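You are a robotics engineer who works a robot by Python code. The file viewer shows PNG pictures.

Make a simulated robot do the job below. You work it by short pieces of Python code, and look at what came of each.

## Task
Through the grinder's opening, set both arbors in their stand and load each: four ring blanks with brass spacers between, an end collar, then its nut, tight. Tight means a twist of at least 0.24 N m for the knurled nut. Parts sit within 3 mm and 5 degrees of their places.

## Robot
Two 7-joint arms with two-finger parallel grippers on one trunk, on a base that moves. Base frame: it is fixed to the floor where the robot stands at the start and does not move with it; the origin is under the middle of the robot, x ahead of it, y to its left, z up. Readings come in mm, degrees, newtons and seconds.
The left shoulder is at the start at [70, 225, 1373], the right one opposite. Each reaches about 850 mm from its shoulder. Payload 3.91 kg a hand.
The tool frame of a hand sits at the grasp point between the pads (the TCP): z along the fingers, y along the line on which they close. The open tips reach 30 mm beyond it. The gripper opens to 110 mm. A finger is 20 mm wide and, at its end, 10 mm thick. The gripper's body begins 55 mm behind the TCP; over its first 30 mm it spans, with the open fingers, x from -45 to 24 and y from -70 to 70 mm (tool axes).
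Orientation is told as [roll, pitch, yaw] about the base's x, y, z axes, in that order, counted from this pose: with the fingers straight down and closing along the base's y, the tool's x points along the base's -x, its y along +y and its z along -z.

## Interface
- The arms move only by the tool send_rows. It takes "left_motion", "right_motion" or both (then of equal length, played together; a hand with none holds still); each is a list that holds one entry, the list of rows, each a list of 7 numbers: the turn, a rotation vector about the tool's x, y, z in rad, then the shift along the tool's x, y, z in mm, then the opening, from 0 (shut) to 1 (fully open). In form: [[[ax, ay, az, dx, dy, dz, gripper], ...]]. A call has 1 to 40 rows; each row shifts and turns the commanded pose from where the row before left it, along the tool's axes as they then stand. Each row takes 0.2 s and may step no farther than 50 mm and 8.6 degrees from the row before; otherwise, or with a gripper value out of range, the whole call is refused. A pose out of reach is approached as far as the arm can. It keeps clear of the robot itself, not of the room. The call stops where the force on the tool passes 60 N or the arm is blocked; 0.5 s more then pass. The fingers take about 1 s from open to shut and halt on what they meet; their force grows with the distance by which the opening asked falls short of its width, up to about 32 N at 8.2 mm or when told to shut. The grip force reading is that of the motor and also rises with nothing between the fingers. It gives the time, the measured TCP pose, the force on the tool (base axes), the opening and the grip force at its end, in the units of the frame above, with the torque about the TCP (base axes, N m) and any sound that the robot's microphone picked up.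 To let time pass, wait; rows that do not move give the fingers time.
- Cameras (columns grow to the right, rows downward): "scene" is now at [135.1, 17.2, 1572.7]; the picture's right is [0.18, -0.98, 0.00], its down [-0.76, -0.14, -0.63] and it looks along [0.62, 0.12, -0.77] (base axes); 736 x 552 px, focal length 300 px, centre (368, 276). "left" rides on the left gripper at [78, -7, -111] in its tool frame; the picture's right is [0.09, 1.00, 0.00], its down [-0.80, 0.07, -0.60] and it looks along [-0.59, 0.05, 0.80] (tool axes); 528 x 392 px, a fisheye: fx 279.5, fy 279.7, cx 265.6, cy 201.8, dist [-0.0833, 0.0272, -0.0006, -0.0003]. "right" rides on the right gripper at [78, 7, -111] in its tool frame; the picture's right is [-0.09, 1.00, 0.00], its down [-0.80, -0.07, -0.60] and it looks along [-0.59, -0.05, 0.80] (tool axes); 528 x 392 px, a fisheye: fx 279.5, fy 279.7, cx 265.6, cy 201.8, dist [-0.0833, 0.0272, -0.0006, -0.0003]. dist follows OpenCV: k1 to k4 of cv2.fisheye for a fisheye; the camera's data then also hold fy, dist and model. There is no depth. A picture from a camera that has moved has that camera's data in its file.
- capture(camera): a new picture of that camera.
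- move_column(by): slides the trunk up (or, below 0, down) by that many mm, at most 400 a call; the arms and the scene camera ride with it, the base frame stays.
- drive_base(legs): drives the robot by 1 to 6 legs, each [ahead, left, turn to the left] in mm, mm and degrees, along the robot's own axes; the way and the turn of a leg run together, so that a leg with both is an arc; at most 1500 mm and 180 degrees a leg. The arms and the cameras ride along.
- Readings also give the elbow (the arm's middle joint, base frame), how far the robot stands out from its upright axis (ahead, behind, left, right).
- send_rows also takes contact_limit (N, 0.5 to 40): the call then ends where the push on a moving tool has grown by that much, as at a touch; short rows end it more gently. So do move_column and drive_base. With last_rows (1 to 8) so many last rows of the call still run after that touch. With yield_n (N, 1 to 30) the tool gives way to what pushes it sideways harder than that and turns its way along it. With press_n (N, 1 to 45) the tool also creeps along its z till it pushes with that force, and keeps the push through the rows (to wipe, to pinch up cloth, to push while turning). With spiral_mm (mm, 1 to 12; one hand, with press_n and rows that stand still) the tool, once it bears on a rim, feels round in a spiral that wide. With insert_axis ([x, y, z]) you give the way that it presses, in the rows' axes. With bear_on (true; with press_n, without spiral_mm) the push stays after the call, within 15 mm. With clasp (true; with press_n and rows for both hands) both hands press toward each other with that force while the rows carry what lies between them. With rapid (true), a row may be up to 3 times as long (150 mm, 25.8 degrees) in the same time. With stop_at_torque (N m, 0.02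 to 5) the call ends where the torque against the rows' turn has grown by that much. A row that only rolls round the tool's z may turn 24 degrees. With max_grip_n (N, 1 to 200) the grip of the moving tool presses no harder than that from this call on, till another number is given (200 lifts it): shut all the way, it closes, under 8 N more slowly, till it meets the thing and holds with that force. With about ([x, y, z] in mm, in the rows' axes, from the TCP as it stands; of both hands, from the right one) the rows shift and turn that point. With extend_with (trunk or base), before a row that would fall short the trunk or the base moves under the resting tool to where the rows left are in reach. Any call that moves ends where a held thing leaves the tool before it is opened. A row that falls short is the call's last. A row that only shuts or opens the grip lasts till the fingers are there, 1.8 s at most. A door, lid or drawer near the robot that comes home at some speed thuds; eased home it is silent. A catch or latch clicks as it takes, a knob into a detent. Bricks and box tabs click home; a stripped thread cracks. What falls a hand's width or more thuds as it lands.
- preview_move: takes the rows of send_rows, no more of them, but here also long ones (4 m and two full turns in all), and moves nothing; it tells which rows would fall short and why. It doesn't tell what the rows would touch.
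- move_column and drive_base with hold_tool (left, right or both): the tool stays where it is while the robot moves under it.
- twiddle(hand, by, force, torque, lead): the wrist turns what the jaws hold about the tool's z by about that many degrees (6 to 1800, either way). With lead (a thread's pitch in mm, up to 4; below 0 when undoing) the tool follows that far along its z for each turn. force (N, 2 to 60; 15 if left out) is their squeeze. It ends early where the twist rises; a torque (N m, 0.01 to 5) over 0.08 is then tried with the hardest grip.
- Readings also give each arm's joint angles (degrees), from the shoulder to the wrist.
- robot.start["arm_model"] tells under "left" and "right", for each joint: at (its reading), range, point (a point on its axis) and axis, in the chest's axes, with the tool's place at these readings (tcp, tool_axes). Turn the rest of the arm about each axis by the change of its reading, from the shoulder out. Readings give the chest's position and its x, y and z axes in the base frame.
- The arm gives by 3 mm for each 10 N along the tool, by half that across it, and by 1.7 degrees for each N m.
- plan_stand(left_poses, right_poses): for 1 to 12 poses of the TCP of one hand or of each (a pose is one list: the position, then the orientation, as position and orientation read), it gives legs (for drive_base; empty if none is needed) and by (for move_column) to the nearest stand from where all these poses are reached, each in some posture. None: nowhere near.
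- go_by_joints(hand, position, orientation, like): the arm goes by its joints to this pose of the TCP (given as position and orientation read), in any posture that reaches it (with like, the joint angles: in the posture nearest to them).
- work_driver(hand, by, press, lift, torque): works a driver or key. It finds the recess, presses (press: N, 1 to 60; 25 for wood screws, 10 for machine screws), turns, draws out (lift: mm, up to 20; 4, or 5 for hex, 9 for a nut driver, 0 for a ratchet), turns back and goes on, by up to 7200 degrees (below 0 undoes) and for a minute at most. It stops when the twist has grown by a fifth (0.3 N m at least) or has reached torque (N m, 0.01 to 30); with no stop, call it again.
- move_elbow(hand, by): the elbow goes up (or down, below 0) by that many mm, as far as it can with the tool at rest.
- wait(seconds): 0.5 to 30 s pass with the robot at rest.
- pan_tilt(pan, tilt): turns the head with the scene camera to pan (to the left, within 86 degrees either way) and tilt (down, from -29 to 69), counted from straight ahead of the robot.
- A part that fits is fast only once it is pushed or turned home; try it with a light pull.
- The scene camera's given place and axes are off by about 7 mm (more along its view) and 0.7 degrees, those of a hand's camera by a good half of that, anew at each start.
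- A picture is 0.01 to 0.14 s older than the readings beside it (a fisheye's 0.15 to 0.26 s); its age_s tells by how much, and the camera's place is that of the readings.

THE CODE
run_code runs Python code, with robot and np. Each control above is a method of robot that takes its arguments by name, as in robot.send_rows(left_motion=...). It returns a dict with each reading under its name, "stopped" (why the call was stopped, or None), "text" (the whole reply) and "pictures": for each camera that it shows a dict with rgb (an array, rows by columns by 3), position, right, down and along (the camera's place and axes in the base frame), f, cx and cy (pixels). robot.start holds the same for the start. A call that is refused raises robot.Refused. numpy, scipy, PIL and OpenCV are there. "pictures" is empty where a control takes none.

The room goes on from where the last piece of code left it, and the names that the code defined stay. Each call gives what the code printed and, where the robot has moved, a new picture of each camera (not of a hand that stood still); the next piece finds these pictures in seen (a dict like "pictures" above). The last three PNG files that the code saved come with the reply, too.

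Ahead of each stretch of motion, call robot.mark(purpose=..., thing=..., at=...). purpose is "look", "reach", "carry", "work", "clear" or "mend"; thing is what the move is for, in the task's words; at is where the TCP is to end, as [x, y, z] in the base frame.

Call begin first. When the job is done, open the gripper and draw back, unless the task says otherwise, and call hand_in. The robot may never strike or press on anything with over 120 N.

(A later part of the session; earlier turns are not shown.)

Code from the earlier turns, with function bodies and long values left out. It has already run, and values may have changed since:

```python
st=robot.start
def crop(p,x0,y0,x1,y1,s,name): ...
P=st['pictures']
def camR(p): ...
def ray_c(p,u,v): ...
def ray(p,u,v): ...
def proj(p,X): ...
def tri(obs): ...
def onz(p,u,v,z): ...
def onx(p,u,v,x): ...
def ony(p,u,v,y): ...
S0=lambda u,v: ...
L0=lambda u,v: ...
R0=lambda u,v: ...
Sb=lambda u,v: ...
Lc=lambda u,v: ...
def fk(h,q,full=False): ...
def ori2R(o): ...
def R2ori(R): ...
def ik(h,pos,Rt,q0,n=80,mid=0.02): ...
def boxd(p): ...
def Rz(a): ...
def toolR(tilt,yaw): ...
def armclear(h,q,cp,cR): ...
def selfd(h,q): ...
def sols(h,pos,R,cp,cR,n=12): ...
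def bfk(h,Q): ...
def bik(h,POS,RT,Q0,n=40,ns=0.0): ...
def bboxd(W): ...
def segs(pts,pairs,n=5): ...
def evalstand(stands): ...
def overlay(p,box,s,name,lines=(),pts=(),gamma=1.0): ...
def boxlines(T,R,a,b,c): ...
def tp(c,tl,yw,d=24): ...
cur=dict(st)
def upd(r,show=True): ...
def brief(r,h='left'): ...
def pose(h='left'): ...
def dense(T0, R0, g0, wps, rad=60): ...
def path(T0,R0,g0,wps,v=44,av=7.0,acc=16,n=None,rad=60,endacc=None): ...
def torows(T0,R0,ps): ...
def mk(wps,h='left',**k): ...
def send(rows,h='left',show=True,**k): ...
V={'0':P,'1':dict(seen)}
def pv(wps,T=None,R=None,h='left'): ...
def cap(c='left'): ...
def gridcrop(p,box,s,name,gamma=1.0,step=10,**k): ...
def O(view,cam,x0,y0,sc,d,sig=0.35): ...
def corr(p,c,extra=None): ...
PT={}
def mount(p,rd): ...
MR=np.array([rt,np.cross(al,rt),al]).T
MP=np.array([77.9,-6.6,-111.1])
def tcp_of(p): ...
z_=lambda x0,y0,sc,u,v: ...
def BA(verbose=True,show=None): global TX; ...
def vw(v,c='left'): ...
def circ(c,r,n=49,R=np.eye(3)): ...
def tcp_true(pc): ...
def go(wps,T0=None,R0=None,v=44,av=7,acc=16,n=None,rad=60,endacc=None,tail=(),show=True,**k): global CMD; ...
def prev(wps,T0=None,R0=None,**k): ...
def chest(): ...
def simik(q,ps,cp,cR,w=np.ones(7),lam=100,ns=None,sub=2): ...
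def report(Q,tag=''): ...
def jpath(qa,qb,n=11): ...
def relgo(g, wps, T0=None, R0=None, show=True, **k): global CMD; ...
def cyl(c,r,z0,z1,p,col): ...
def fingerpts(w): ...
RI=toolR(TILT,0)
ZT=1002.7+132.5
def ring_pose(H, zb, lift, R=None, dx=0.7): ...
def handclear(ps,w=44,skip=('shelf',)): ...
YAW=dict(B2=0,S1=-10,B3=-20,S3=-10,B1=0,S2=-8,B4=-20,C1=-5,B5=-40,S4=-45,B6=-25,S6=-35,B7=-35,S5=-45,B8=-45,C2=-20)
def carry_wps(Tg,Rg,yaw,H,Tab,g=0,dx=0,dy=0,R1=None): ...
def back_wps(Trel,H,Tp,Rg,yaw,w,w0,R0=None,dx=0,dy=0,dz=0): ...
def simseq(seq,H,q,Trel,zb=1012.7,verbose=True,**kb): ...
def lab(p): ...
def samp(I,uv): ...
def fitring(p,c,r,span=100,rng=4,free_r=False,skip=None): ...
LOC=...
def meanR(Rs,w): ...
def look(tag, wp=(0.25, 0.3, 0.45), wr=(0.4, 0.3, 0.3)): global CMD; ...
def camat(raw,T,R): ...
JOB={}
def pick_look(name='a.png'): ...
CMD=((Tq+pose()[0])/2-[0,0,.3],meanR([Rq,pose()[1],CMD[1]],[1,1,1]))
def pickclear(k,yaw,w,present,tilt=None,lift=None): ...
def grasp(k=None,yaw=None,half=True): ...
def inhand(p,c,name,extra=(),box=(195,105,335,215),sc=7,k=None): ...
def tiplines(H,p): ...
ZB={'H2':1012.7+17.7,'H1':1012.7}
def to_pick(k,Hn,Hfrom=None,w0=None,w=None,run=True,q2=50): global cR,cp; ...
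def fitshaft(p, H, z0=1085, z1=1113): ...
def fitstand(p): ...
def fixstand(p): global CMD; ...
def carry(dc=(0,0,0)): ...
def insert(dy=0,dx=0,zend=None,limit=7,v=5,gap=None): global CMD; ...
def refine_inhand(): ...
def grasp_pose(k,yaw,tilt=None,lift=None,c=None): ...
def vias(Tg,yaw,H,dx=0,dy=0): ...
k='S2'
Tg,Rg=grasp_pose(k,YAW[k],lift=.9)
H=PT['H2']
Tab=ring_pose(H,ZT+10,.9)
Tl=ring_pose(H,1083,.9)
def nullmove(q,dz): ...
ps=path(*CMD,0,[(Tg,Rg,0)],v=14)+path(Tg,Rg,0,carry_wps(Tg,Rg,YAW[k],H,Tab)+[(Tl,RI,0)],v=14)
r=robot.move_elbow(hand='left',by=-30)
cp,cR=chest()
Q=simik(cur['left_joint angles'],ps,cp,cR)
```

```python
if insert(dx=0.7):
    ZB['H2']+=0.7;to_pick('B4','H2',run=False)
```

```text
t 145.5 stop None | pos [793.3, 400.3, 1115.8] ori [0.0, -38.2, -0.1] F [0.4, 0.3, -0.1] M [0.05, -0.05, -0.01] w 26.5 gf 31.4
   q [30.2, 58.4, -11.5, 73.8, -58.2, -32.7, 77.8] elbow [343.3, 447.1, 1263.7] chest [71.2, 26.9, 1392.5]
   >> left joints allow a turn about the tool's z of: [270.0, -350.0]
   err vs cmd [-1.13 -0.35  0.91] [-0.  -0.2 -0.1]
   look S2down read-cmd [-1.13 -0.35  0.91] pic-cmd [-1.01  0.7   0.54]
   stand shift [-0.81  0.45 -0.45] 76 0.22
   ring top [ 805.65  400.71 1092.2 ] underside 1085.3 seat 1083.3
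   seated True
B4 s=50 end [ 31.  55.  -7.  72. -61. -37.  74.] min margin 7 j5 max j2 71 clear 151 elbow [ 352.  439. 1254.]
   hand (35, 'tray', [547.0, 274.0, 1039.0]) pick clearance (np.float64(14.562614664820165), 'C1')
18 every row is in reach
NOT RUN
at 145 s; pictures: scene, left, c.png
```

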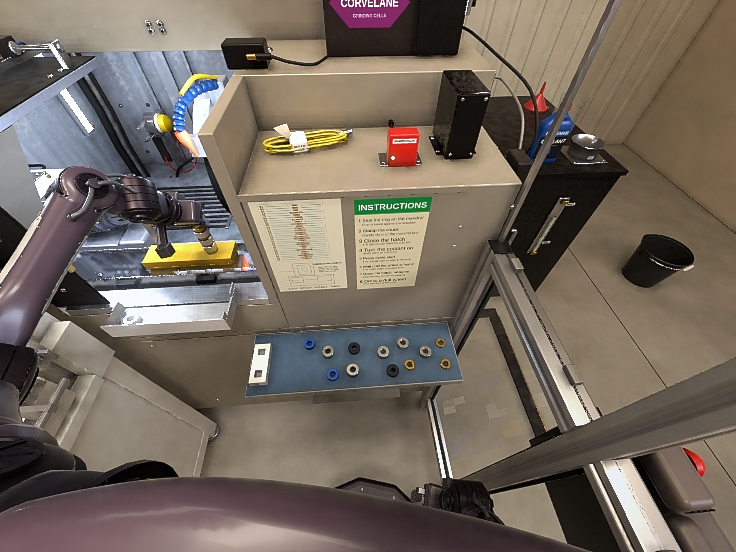

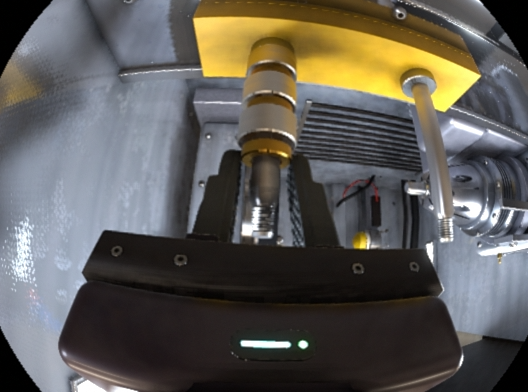

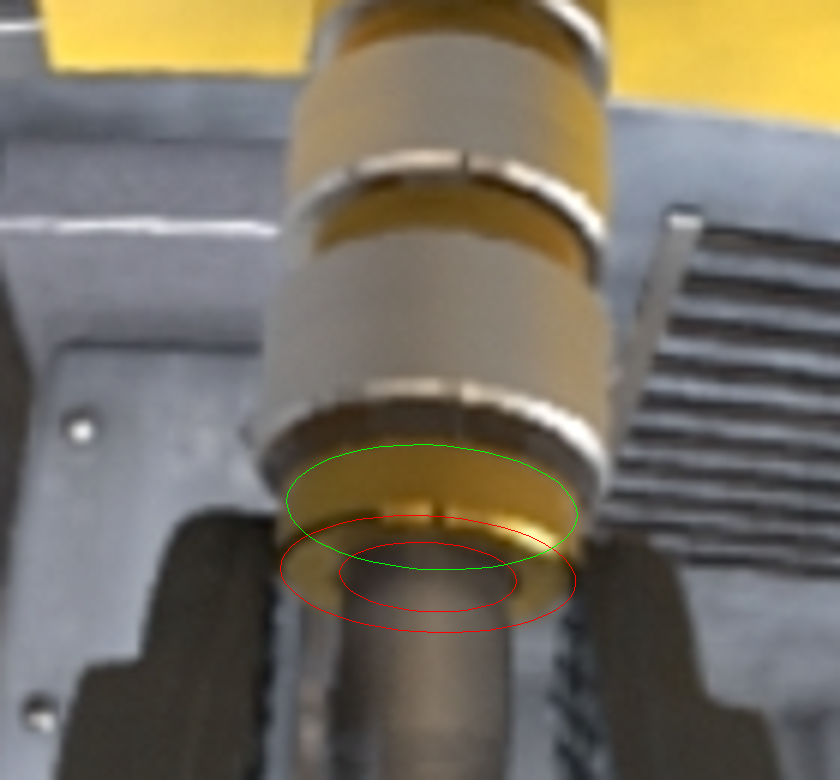

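```python
ZB['H2']=1090.2
to_pick('B4','H2')
if JOB['k']=='B4' and np.linalg.norm(JOB['c']-LOC['B4'])<2.5 and grasp() and carry(): refine_inhand()
```

```text
B4 s=50 end [ 31.  55.  -7.  72. -61. -36.  74.] min margin 7 j5 max j2 71 clear 151 elbow [ 351.  439. 1254.]
   hand (35, 'tray', [547.0, 274.0, 1039.0]) pick clearance (np.float64(14.562614664820165), 'C1')
18 every row is in reach
t 150.9 stop None | pos [572.9, 108.0, 843.4] ori [-0.1, -37.9, -19.9] F [0.1, 0.3, 0.2] M [0.02, 0.0, 0.01] w 44.9 gf 0.0
   q [-8.3, 27.4, -27.3, 91.7, -0.3, -37.5, 33.1] elbow [200.9, 357.4, 1125.3] chest [69.6, 26.5, 1394.7]
   >> left joints allow a turn about the tool's z of: [290.0, -100.0]
   err vs cmd [-0.71  1.12 -0.13] [-0.04  0.12  0.04]
   look B4pre read-cmd [-0.71  1.12 -0.13] pic-cmd [0.37 1.29 0.63]
   fit B4 [587.99 101.98 797.2 ] shift [0.3  0.22 0.  ]
t 153.2 stop None | pos [575.8, 105.6, 815.3] ori [-0.2, -37.8, -19.9] F [0.9, -0.5, -0.2] M [0.01, 0.01, 0.0] w 32.6 gf 31.2
   q [-6.0, 25.1, -28.8, 84.8, 0.8, -33.5, 31.9] elbow [208.9, 342.6, 1115.2] chest [69.8, 26.5, 1394.6]
   >> left joints allow a turn about the tool's z of: [300.0, -100.0]
   err vs cmd [-1.49 -0.27  0.5 ] [-0.08  0.24 -0.02]
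   look B4grip read-cmd [-1.49 -0.27  0.5 ] pic-cmd [-1.84 -0.21 -1.66]
   grip ok True
   hand (43, 'wallR', [608.0, 305.0, 1093.0])
20 every row is in reach
t 158.1 stop None | pos [792.9, 399.0, 1180.6] ori [0.1, -38.0, -0.3] F [-0.2, 0.2, -1.2] M [0.01, 0.01, 0.02] w 32.6 gf 32.1
   q [39.5, 60.2, -12.5, 74.5, -69.2, -34.0, 83.5] elbow [358.5, 449.6, 1289.4] chest [71.1, 27.0, 1393.5]
   >> left joints allow a turn about the tool's z of: [270.0, -350.0]
   err vs cmd [-0.19 -1.95  0.73] [ 0.08 -0.   -0.24]
   look B4above read-cmd [-0.19 -1.95  0.73] pic-cmd [-0.4  -1.15  1.27]
   stand shift [-1.51  0.09  0.54] 69 0.47
   in hand [-1.84 -0.02  0.  ] -> [-0.55 -0.03 -0.49]
at 158 s; pictures: scene, left, a.png, b.png
```

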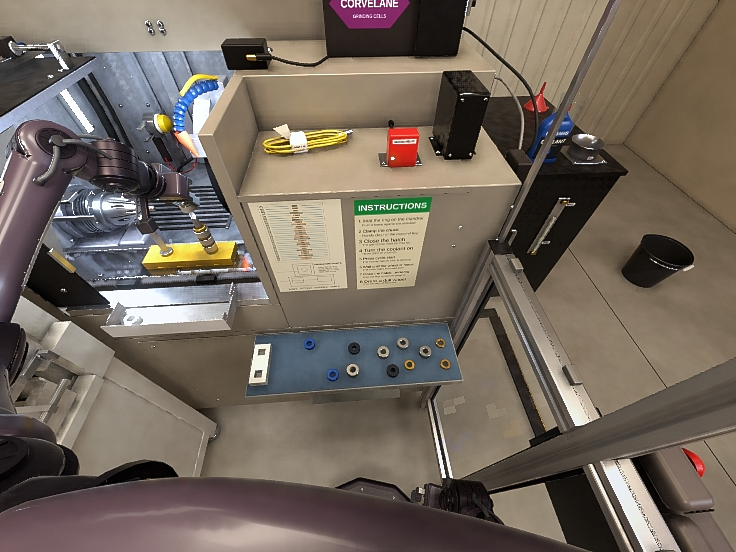

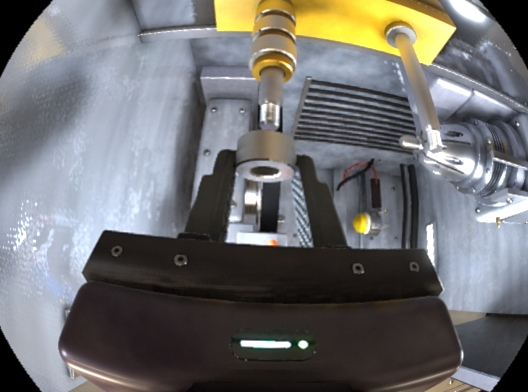

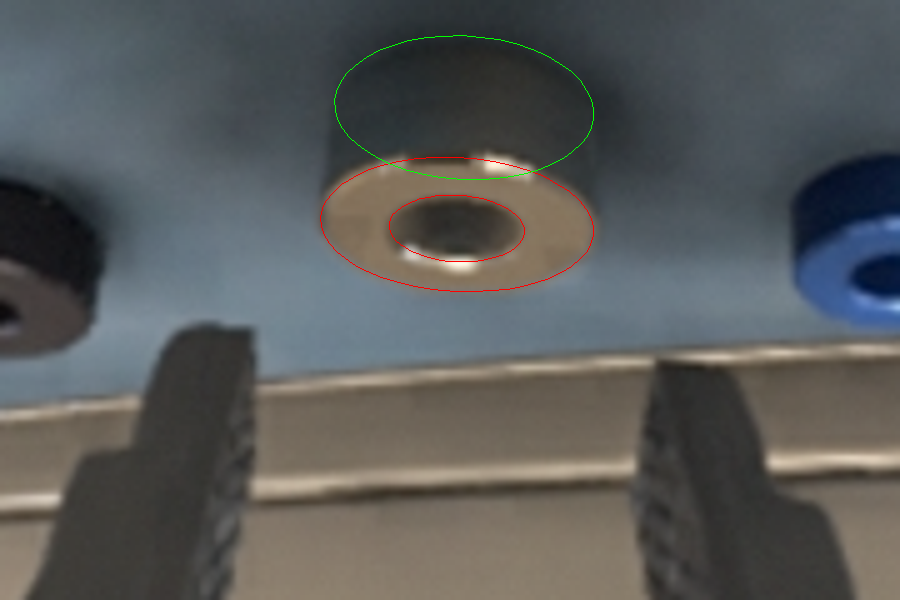

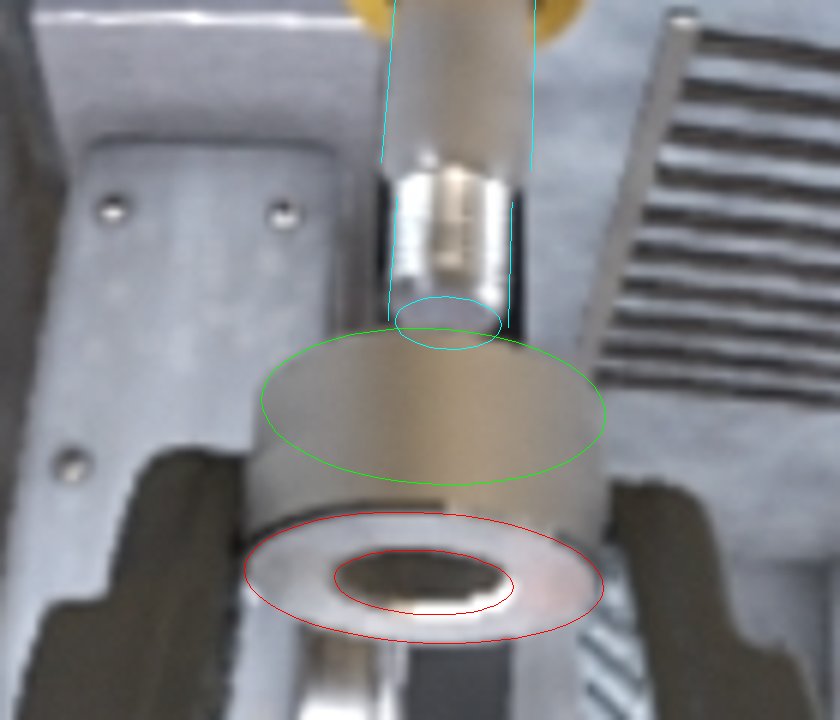

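```python
if insert(dx=0.7):
    to_pick('C1','H2')
```

```text
t 161.1 stop None | pos [793.8, 400.1, 1126.4] ori [0.0, -38.0, -0.3] F [0.5, 0.6, -0.6] M [0.02, 0.01, 0.01] w 32.6 gf 32.1
   q [32.0, 59.8, -13.2, 74.2, -59.8, -31.7, 79.8] elbow [347.1, 455.0, 1274.0] chest [71.0, 27.2, 1393.5]
   >> left joints allow a turn about the tool's z of: [270.0, -350.0]
   err vs cmd [ 0.16 -0.58  0.64] [-0.   0.  -0.3]
   look B4down read-cmd [ 0.16 -0.58  0.64] pic-cmd [-1.07 -0.18  1.35]
   stand shift [ 0.21 -0.15  0.27] 77 0.3
   ring top [ 804.93  400.8  1108.83] underside 1091.1 seat 1090.2
   seated True
C1 s=50 end [ 33.  54.  -5.  72. -64. -38.  74.] min margin 6 j5 max j2 75 clear 150 elbow [ 355.  437. 1256.]
   hand (27, 'wallR', [604.0, 158.0, 841.0]) pick clearance (np.float64(23.458736585418023), 'wall')
18 every row is in reach
t 166.3 stop None | pos [606.3, 158.8, 838.5] ori [0.1, -38.2, -5.0] F [-0.2, -0.9, 0.1] M [-0.01, 0.01, -0.04] w 42.8 gf 0.1
   q [-4.5, 30.2, -29.4, 87.5, 6.3, -40.8, 44.2] elbow [217.9, 363.8, 1130.5] chest [70.6, 26.8, 1392.7]
   >> left joints allow a turn about the tool's z of: [310.0, -110.0]
   err vs cmd [ 2.43  0.67 -2.03] [ 0.06 -0.21  0.06]
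   look C1pre read-cmd [ 2.43  0.67 -2.03] pic-cmd [ 1.25  1.88 -2.28]
   fit C1 [617.59 157.43 791.  ] shift [-1.2   0.61  0.  ]
at 166 s; pictures: scene, left, c.png, a.png
```

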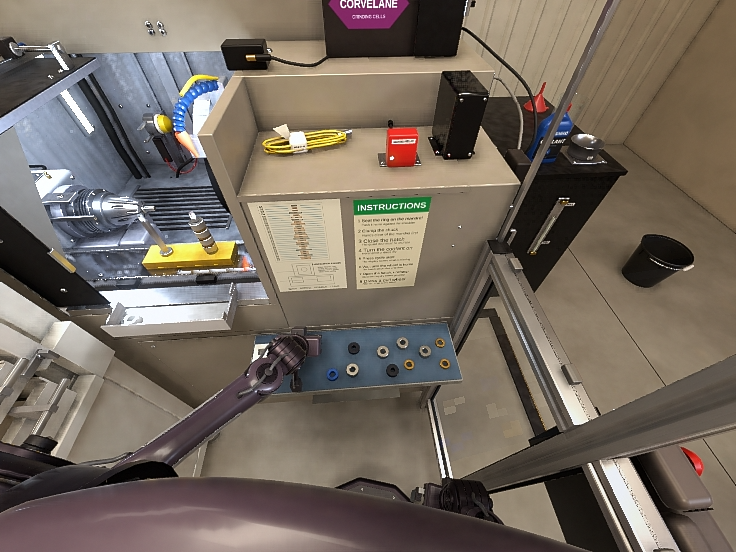

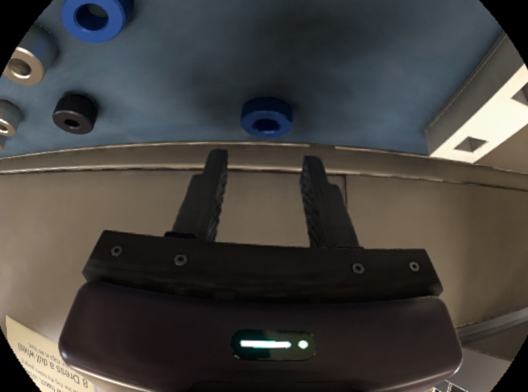

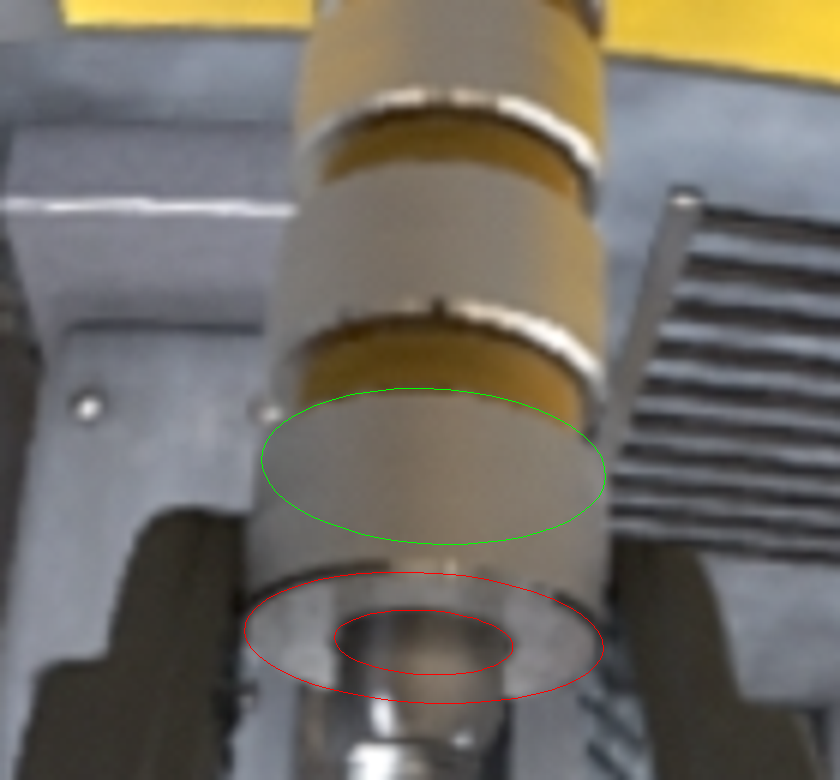

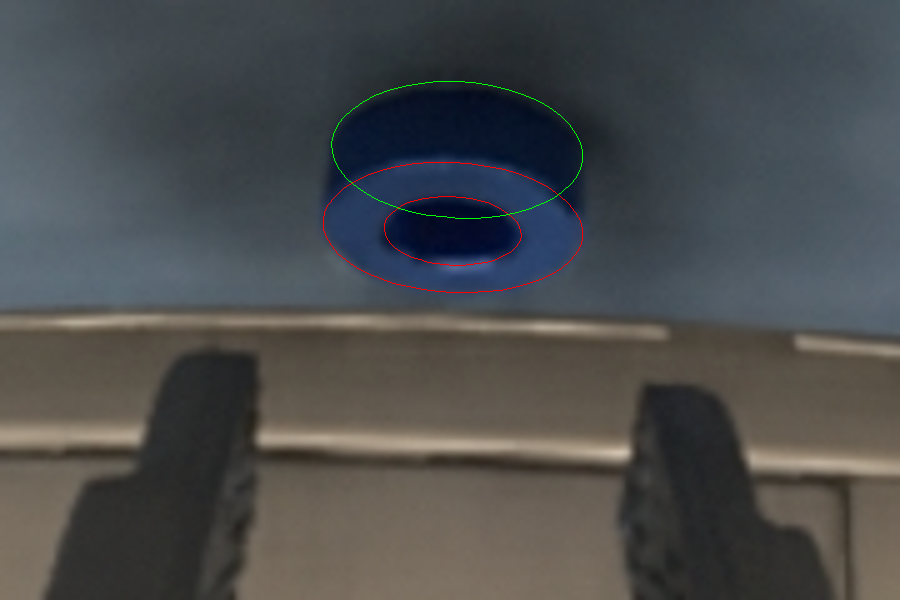

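```python
if grasp() and carry(): refine_inhand()
```

```text
t 168.6 stop None | pos [607.9, 159.1, 812.6] ori [0.0, -38.0, -4.9] F [0.3, 0.1, -0.2] M [0.02, 0.01, 0.01] w 30.4 gf 32.7
   q [-2.3, 28.9, -32.0, 81.7, 7.1, -37.3, 45.0] elbow [229.1, 357.4, 1123.7] chest [69.5, 25.7, 1392.4]
   >> left joints allow a turn about the tool's z of: [310.0, -110.0]
   err vs cmd [0.93 0.74 0.8 ] [-0.  -0.   0.1]
   look C1grip read-cmd [0.93 0.74 0.8 ] pic-cmd [-0.53 -0.75  2.2 ]
   grip ok True
   hand (42, 'wallR', [603.0, 299.0, 1087.0])
19 every row is in reach
t 173.4 stop None | pos [795.9, 399.5, 1178.7] ori [0.1, -37.9, -0.2] F [0.1, -0.7, -0.6] M [0.03, -0.01, -0.01] w 30.4 gf 31.5
   q [39.5, 59.2, -11.5, 73.7, -69.4, -35.0, 82.5] elbow [365.0, 447.3, 1282.1] chest [71.3, 27.8, 1392.6]
   >> left joints allow a turn about the tool's z of: [270.0, -350.0]
   err vs cmd [ 1.57 -1.45 -0.03] [ 0.08  0.1  -0.14]
   look C1above read-cmd [ 1.57 -1.45 -0.03] pic-cmd [ 1.14 -0.61  0.25]
   stand shift [-0.73 -0.25  1.9 ] 67 0.26
   in hand [ 2.58 -0.08  0.  ] -> [0.77 0.04 0.76]
at 173 s; pictures: scene, left, b.png
```

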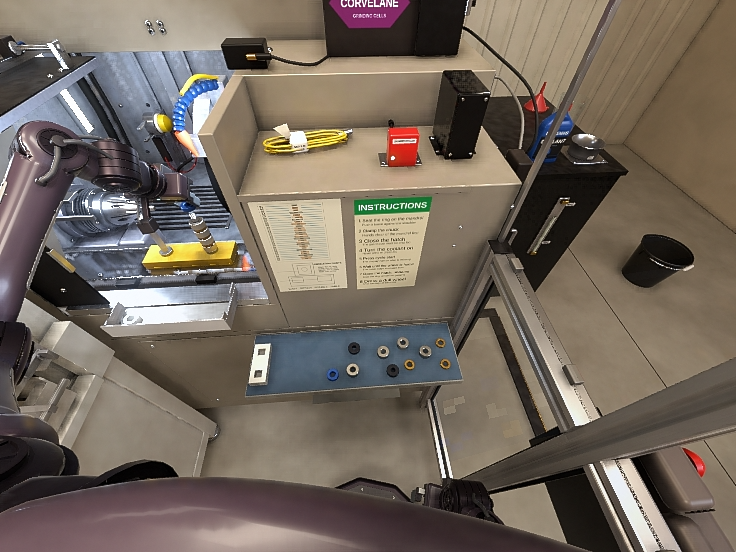

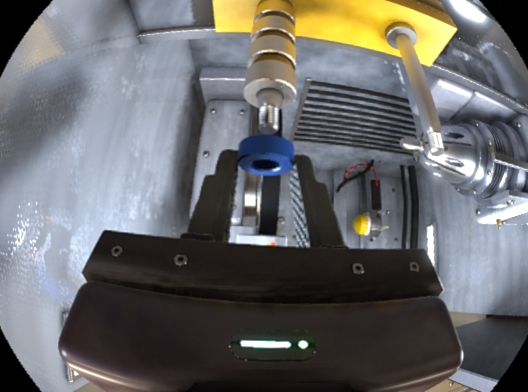

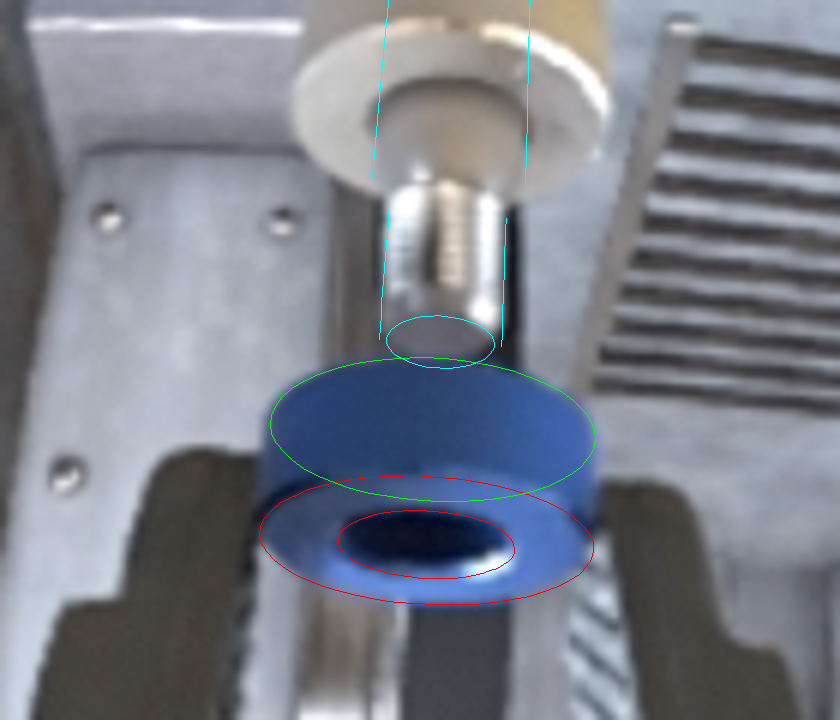

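```python
insert(dx=0.3,gap=0)
p=JOB['pd'];overlay(p,(215,110,315,210),10,'a.png',tiplines(PT['H2'],p),gamma=.8)
print(cur['left_joint angles'])
```

```text
t 175.7 stop None | pos [791.9, 399.9, 1143.0] ori [0.1, -37.9, -0.2] F [0.4, 0.1, 0.7] M [0.02, -0.05, 0.0] w 30.4 gf 31.6
   q [33.7, 59.3, -11.6, 74.3, -63.2, -33.3, 80.3] elbow [348.2, 450.1, 1276.8] chest [71.3, 27.9, 1392.6]
   >> left joints allow a turn about the tool's z of: [270.0, -350.0]
   err vs cmd [-1.66 -0.71  2.03] [ 0.08  0.1  -0.14]
   look C1down read-cmd [-1.66 -0.71  2.03] pic-cmd [-0.25 -0.81  0.54]
   stand shift [0.15 0.04 0.06] 76 0.27
   ring top [ 804.79  400.32 1120.49] underside 1109.0 seat 1108.2
   seated True
[33.7, 59.3, -11.6, 74.3, -63.2, -33.3, 80.3]
at 176 s; pictures: scene, left, c.png, a.png
```

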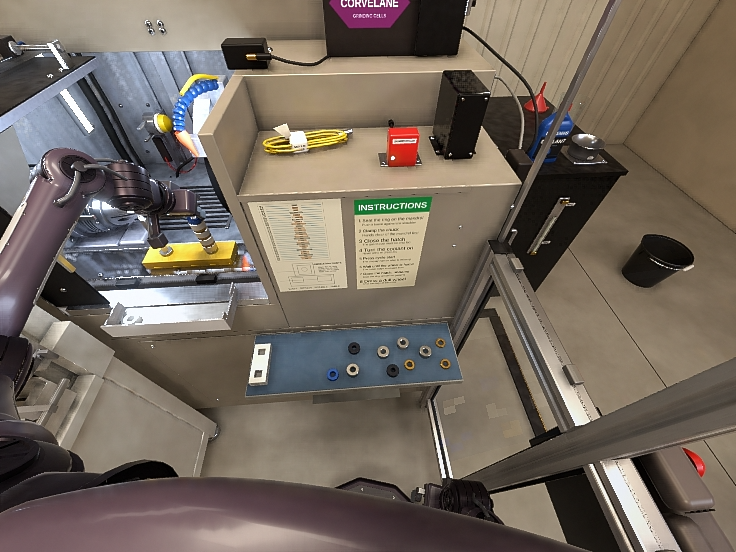

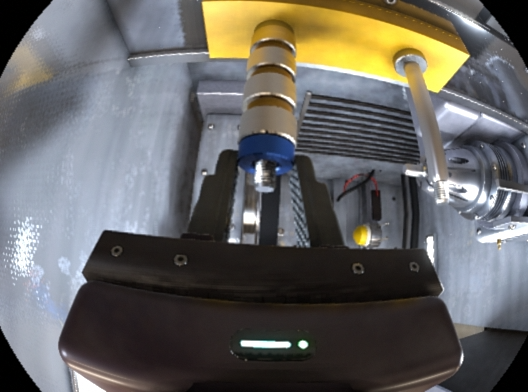

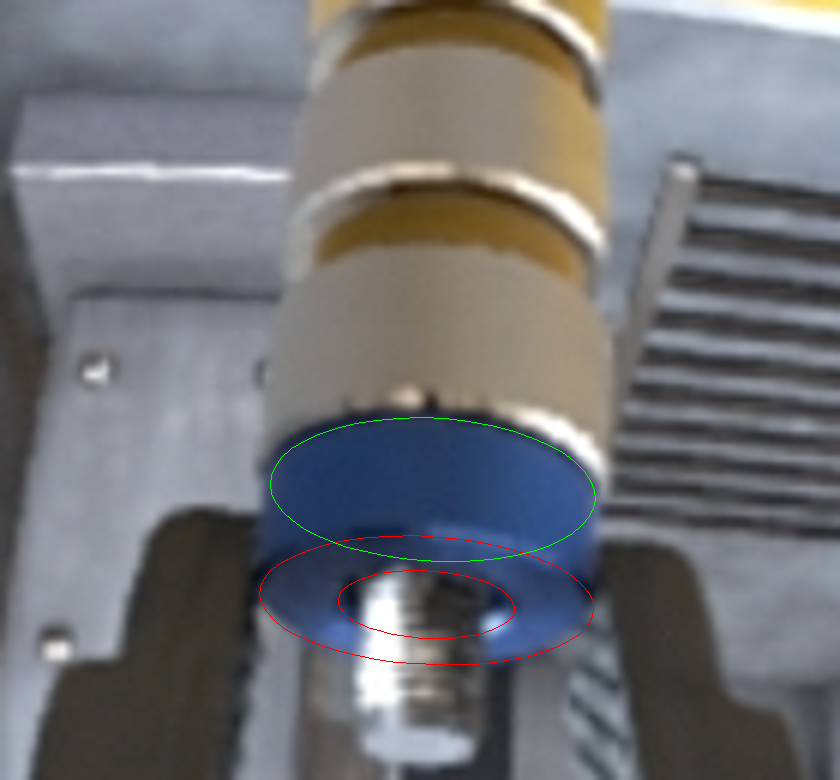

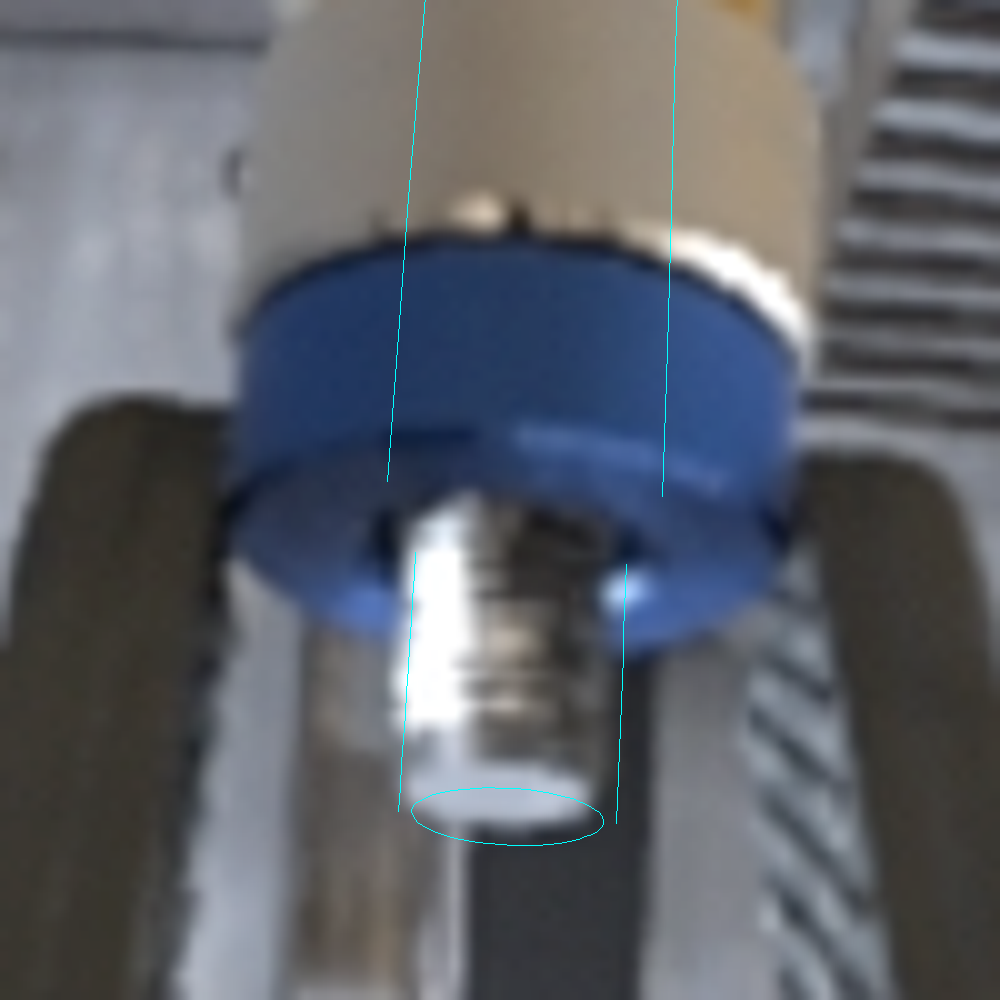

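```python
gridcrop(V['1']['scene'],(20,0,330,260),4.5,'a.png',step=20)
gridcrop(V['2']['scene'],(0,30,260,330),4.5,'b.png',step=20)
def kp(k,yaw): return list(grasp_pose(k,yaw,lift=3)[0])
keys={'h1lo':([793,521,1048],38,(0,15)),'h1hi':([793,521,1182],38,(0,15)),'via':([570,255,1050],35,(-15,-25)),
'S5':(kp('S5',-45),38,(-45,)),'S6':(kp('S6',-40),38,(-40,)),'B7':(kp('B7',-35),38,(-35,)),'C2':(kp('C2',-20),38,(-20,)),
'nut1':([804,521,1175],0,(0,-30,30)),'nut2':([805,401,1175],0,(0,-30,30)),'N1':([594,26,810],0,(0,-15)),'N2':([521,-78,810],0,(0,-30,-60)),'vian':([570,290,1080],10,(0,-20))}
stands=[(bx,by,hd,cz) for bx in (70,110,150,190) for by in (26,70) for hd in (-14,-24,-34) for cz in (1340,1393,1440)]
out,best=evalstand(stands);print(list(keys))
for i in np.argsort(-out[:,:7].min(1))[:6]: print(stands[i],out[i].round(0))
print()
for i in np.argsort(-out[:,7:].min(1))[:6]: print(stands[i],out[i].round(0))
print()
for i in np.argsort(-out.min(1))[:6]: print(stands[i],out[i].round(0))
```

```text
['h1lo', 'h1hi', 'via', 'S5', 'S6', 'B7', 'C2', 'nut1', 'nut2', 'N1', 'N2', 'vian']
(70, 26, -34, 1440) [37. 33. 22. 20. 30. 40. 53. -5. 14. 18. 35.  4.]
(70, 26, -24, 1393) [ 31.  25.  18.  24.  30.  45.  48. -18.   7.  19.  30.   3.]
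(110, 26, -34, 1440) [34. 27. 17. 28. 34. 45. 45. 17. 22. 16. 34.  3.]
(70, 26, -14, 1340) [27. 29. 16. 22. 25. 39. 41. -9.  6. 21. 20. 26.]
(70, 26, -34, 1393) [35. 28. 16. 36. 41. 53. 46.  0. 15. 18. 34.  2.]
(110, 26, -14, 1393) [26. 37. 15. 18. 22. 37. 39.  6.  2. 19. 24. 21.]

(110, 70, -34, 1440) [34. 26. 14. 15. 24. 39. 37. 23. 23. 16. 32. 12.]
(150, 26, -24, 1440) [34. 20. 13. 22. 26. 43. 25. 16. 22. 17. 32. 11.]
(110, 26, -24, 1440) [34. 22. 18. 14. 24. 38. 42. 13. 12. 18. 32. 11.]
(190, 26, -14, 1440) [28. 21. 11. 16. 11. 27.  5. 13. 15. 17. 24. 11.]
(150, 70, -24, 1440) [30. 17. 10.  6. 15. 35. 14. 20. 21. 16. 27. 10.]
(70, 70, -34, 1440) [36. 32. 19.  5. 18. 33. 54. 12. 16. 17. 30. 10.]

(110, 70, -34, 1440) [34. 26. 14. 15. 24. 39. 37. 23. 23. 16. 32. 12.]
(150, 26, -24, 1440) [34. 20. 13. 22. 26. 43. 25. 16. 22. 17. 32. 11.]
(110, 26, -24, 1440) [34. 22. 18. 14. 24. 38. 42. 13. 12. 18. 32. 11.]
(150, 70, -34, 1440) [32. 21.  9. 22. 27. 43. 19. 17. 21. 15. 31.  7.]
(150, 70, -14, 1393) [21. 26.  7. 11. 13. 32. 10.  9.  8. 18. 20. 11.]
(150, 26, -14, 1440) [26. 25. 16.  7. 15. 34. 21.  9.  8. 18. 25. 17.]
at 176 s; pictures: a.png, b.png
```

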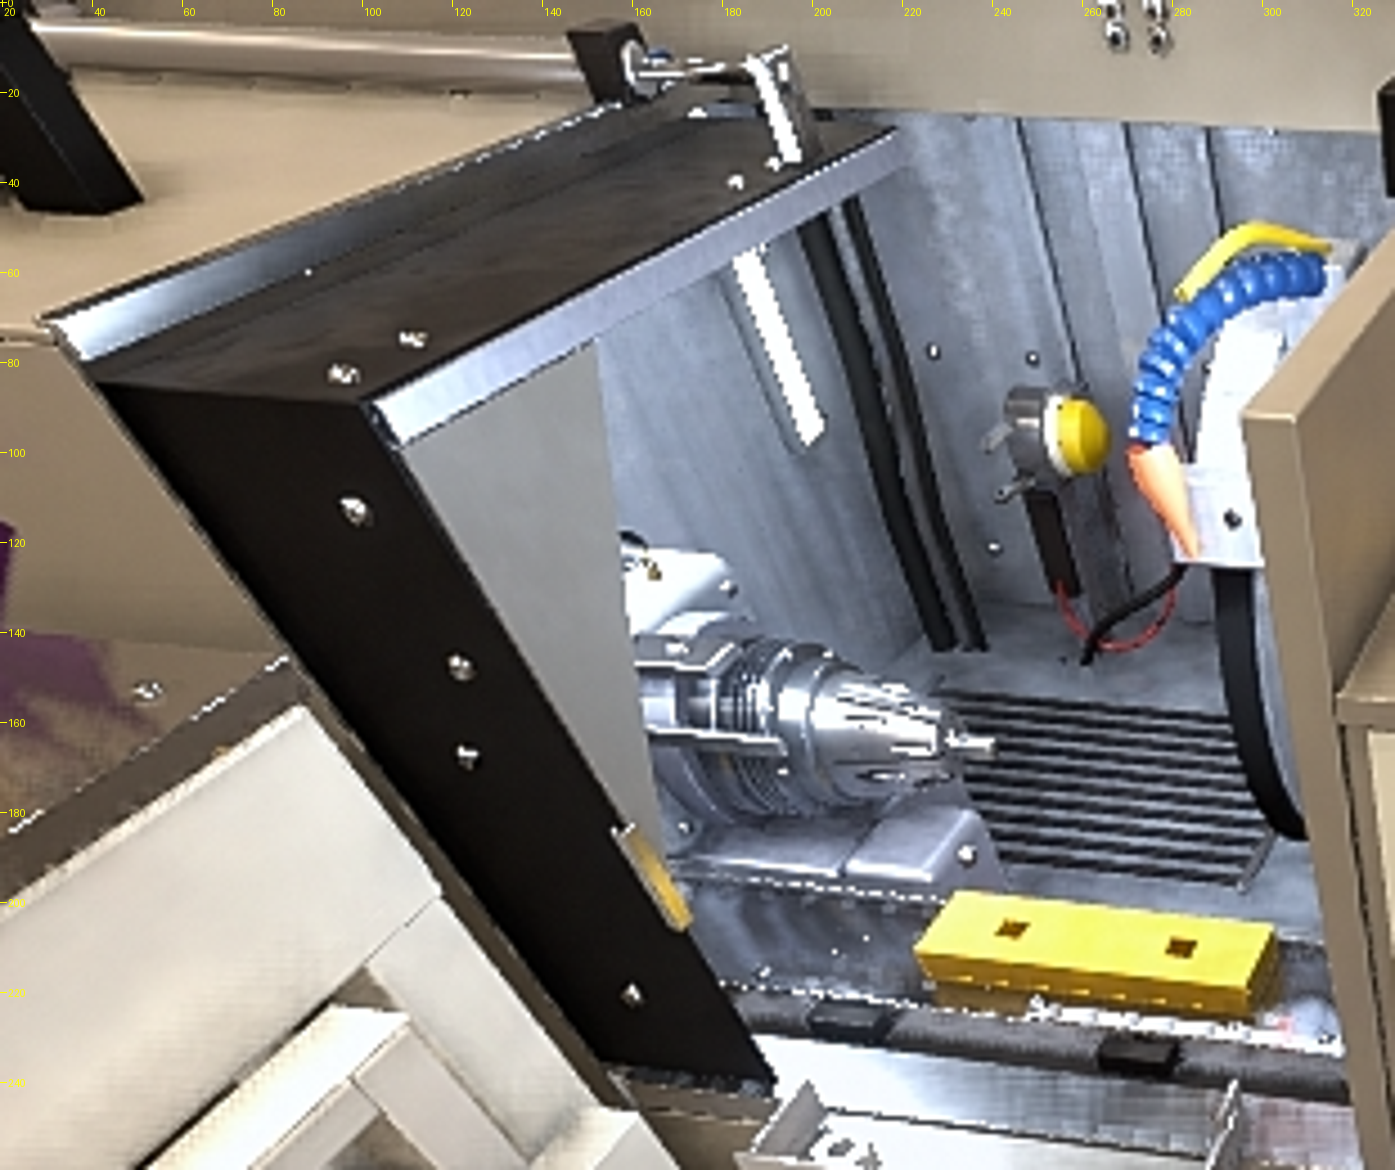

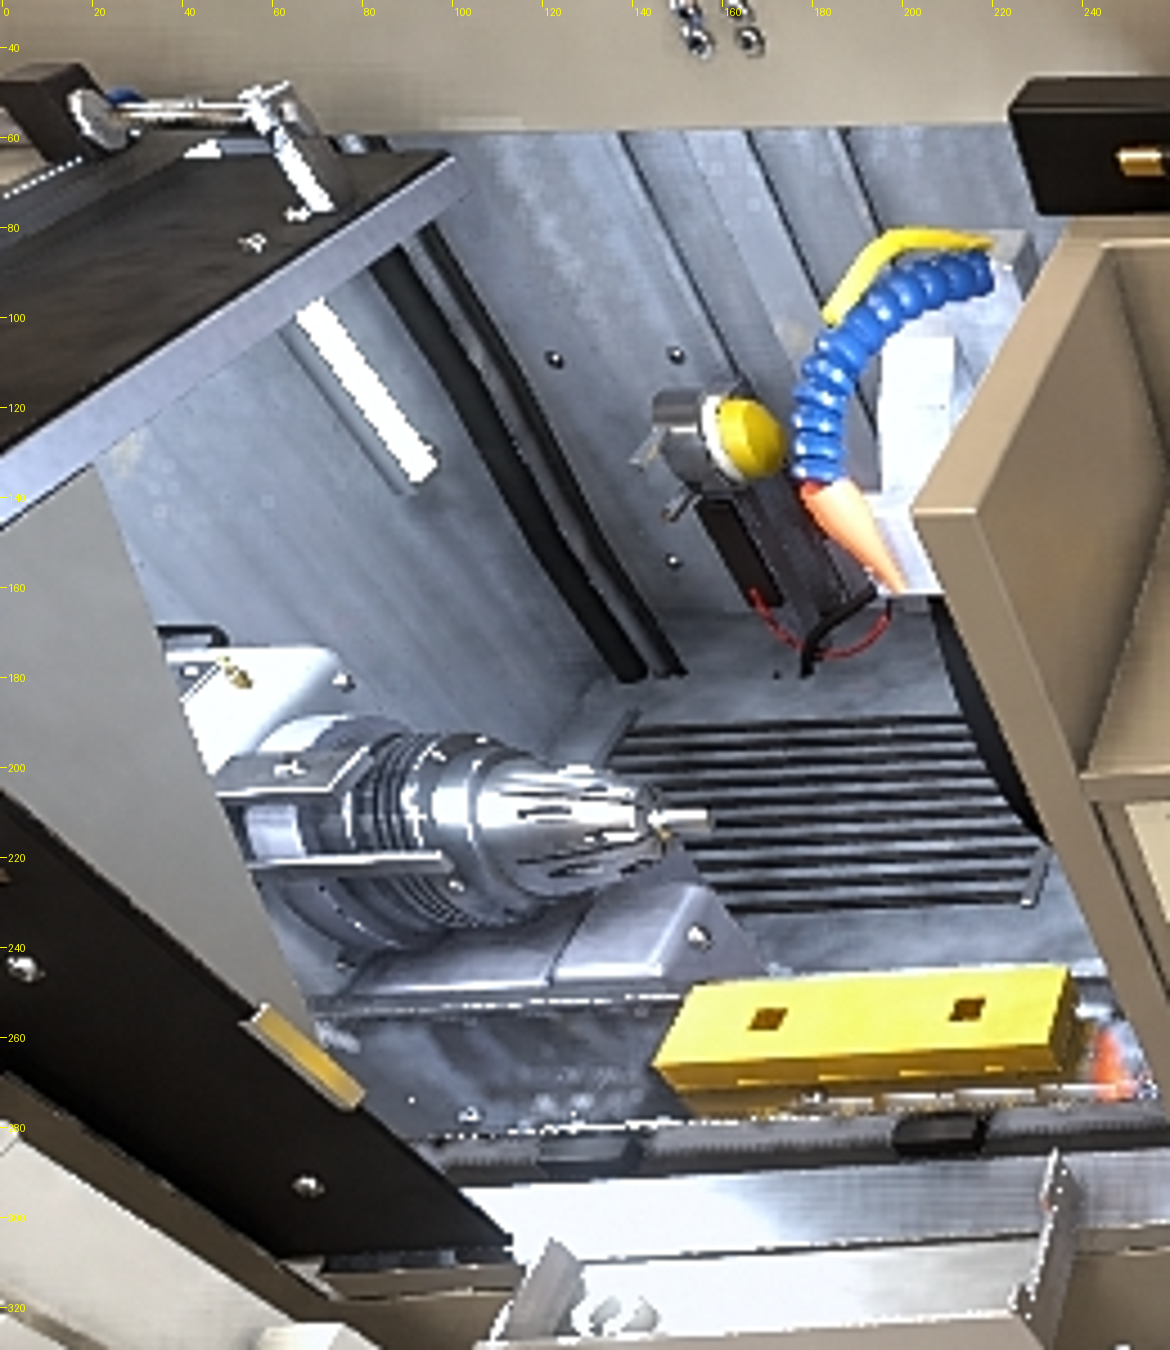

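```python
a=lambda u,v:(vw('1','scene'),*z_(20,0,4.5,u,v));b=lambda u,v:(vw('2','scene'),*z_(0,30,4.5,u,v))
for n,o in dict(doorBack=[a(897,128),b(455,157)],gussetTop=[a(598,340),b(94,463)],doorBottom=[a(777,1081),b(512,1240)],brassTop=[a(620,830),b(250,1018)],nozzleTip=[a(1192,555),b(900,590)],nozzleBase=[a(1150,447),b(825,483)],guard=[a(1180,566),b(880,596)],rod=[a(770,60),b(262,95)],bolt=[a(1116,38),b(698,42)]).items(): print(n,*tri(o))
print(onx(*a(366,402),675),onx(*a(398,448),675))
print('door from hand view 8',[onx(corr(V['8']['left'],'left'),u,v,675).round() for u,v in ((416,114),(424,180),(431,240))])
```

```text
doorBack [1157.1   643.35 1357.36] [1.4, 1.4]
gussetTop [ 815.09  634.2  1341.  ] [0.4, 0.4]
doorBottom [680.91 646.43 954.7 ] [0.4, 0.4]
brassTop [ 671.92  636.37 1151.87] [0.5, 0.5]
nozzleTip [ 988.83  420.72 1178.28] [0.9, 0.9]
nozzleBase [1000.36  440.11 1238.2 ] [0.2, 0.2]
guard [1017.19  446.82 1157.99] [1.6, 1.6]
rod [1081.3   667.86 1404.02] [0.9, 0.9]
bolt [1178.35  490.17 1403.61] [0.6, 0.6]
[ 675.    634.77 1359.39] [ 675.    632.83 1341.57]
door from hand view 8 [array([675., 645., 952.]), array([ 675.,  640., 1051.]), array([ 675.,  646., 1128.])]
at 176 s; pictures: none, as the robot has not moved
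```

```python
def cyl3(c,a,r,l0,l1,col):
    a=np.array(a)/np.linalg.norm(a);u=np.cross(a,[.3,.2,1]);u/=np.linalg.norm(u);Rm=np.array([u,np.cross(a,u),a]).T
    return [(circ(c+a*l,r,R=Rm),col) for l in (l0,l1)]
def wrist(h,rd):
    cp_=np.array(rd['chest position']);cR_=np.array(rd['chest axes']).T
    T,A,pts,ax=fk(h,rd[h+'_joint angles'],True);off=np.array(rd[h+'_position'])-(cR_@T+cp_)
    return pts@cR_.T+cp_+off,ax@cR_.T
p=corr(P['scene'],'scene')
W,A=wrist('right',st);print(W[5],A[5],W[4],A[4])
L=cyl3(W[5],A[5],38,-40,40,'red')+cyl3(W[4],A[4],40,-45,45,'lime')+cyl3(W[6],A[6],35,-10,20,'cyan')
overlay(p,(390,285,530,430),7,'a.png',L,[(W[5],'red'),(W[4],'lime')],gamma=.6)
W,A=wrist('left',st)
L=cyl3(W[5],A[5],38,-40,40,'red')+cyl3(W[4],A[4],40,-45,45,'lime')+cyl3(W[6],A[6],35,-10,20,'cyan')
T=np.array(st['left_position']);R=ori2R(st['left_orientation'])
L+=[(np.linspace(T+R@MP+R@MR@np.array(a),T+R@MP+R@MR@np.array(b),3),'yellow') for a,b in [(l[0][0],l[0][-1]) for l in boxlines(np.zeros(3),np.eye(3),(-16,-16,-26),(16,16,2),0)]]
overlay(p,(60,0,240,200),5.5,'b.png',L,[(W[5],'red'),(W[4],'lime')],gamma=.6)
```

```text
[ 370.01  -61.85 1189.4 ] [ 0.57 -0.82  0.  ] [ 313.23 -101.42 1160.54] [ 0.32  0.22 -0.92]
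at 176 s; pictures: a.png, b.png
```

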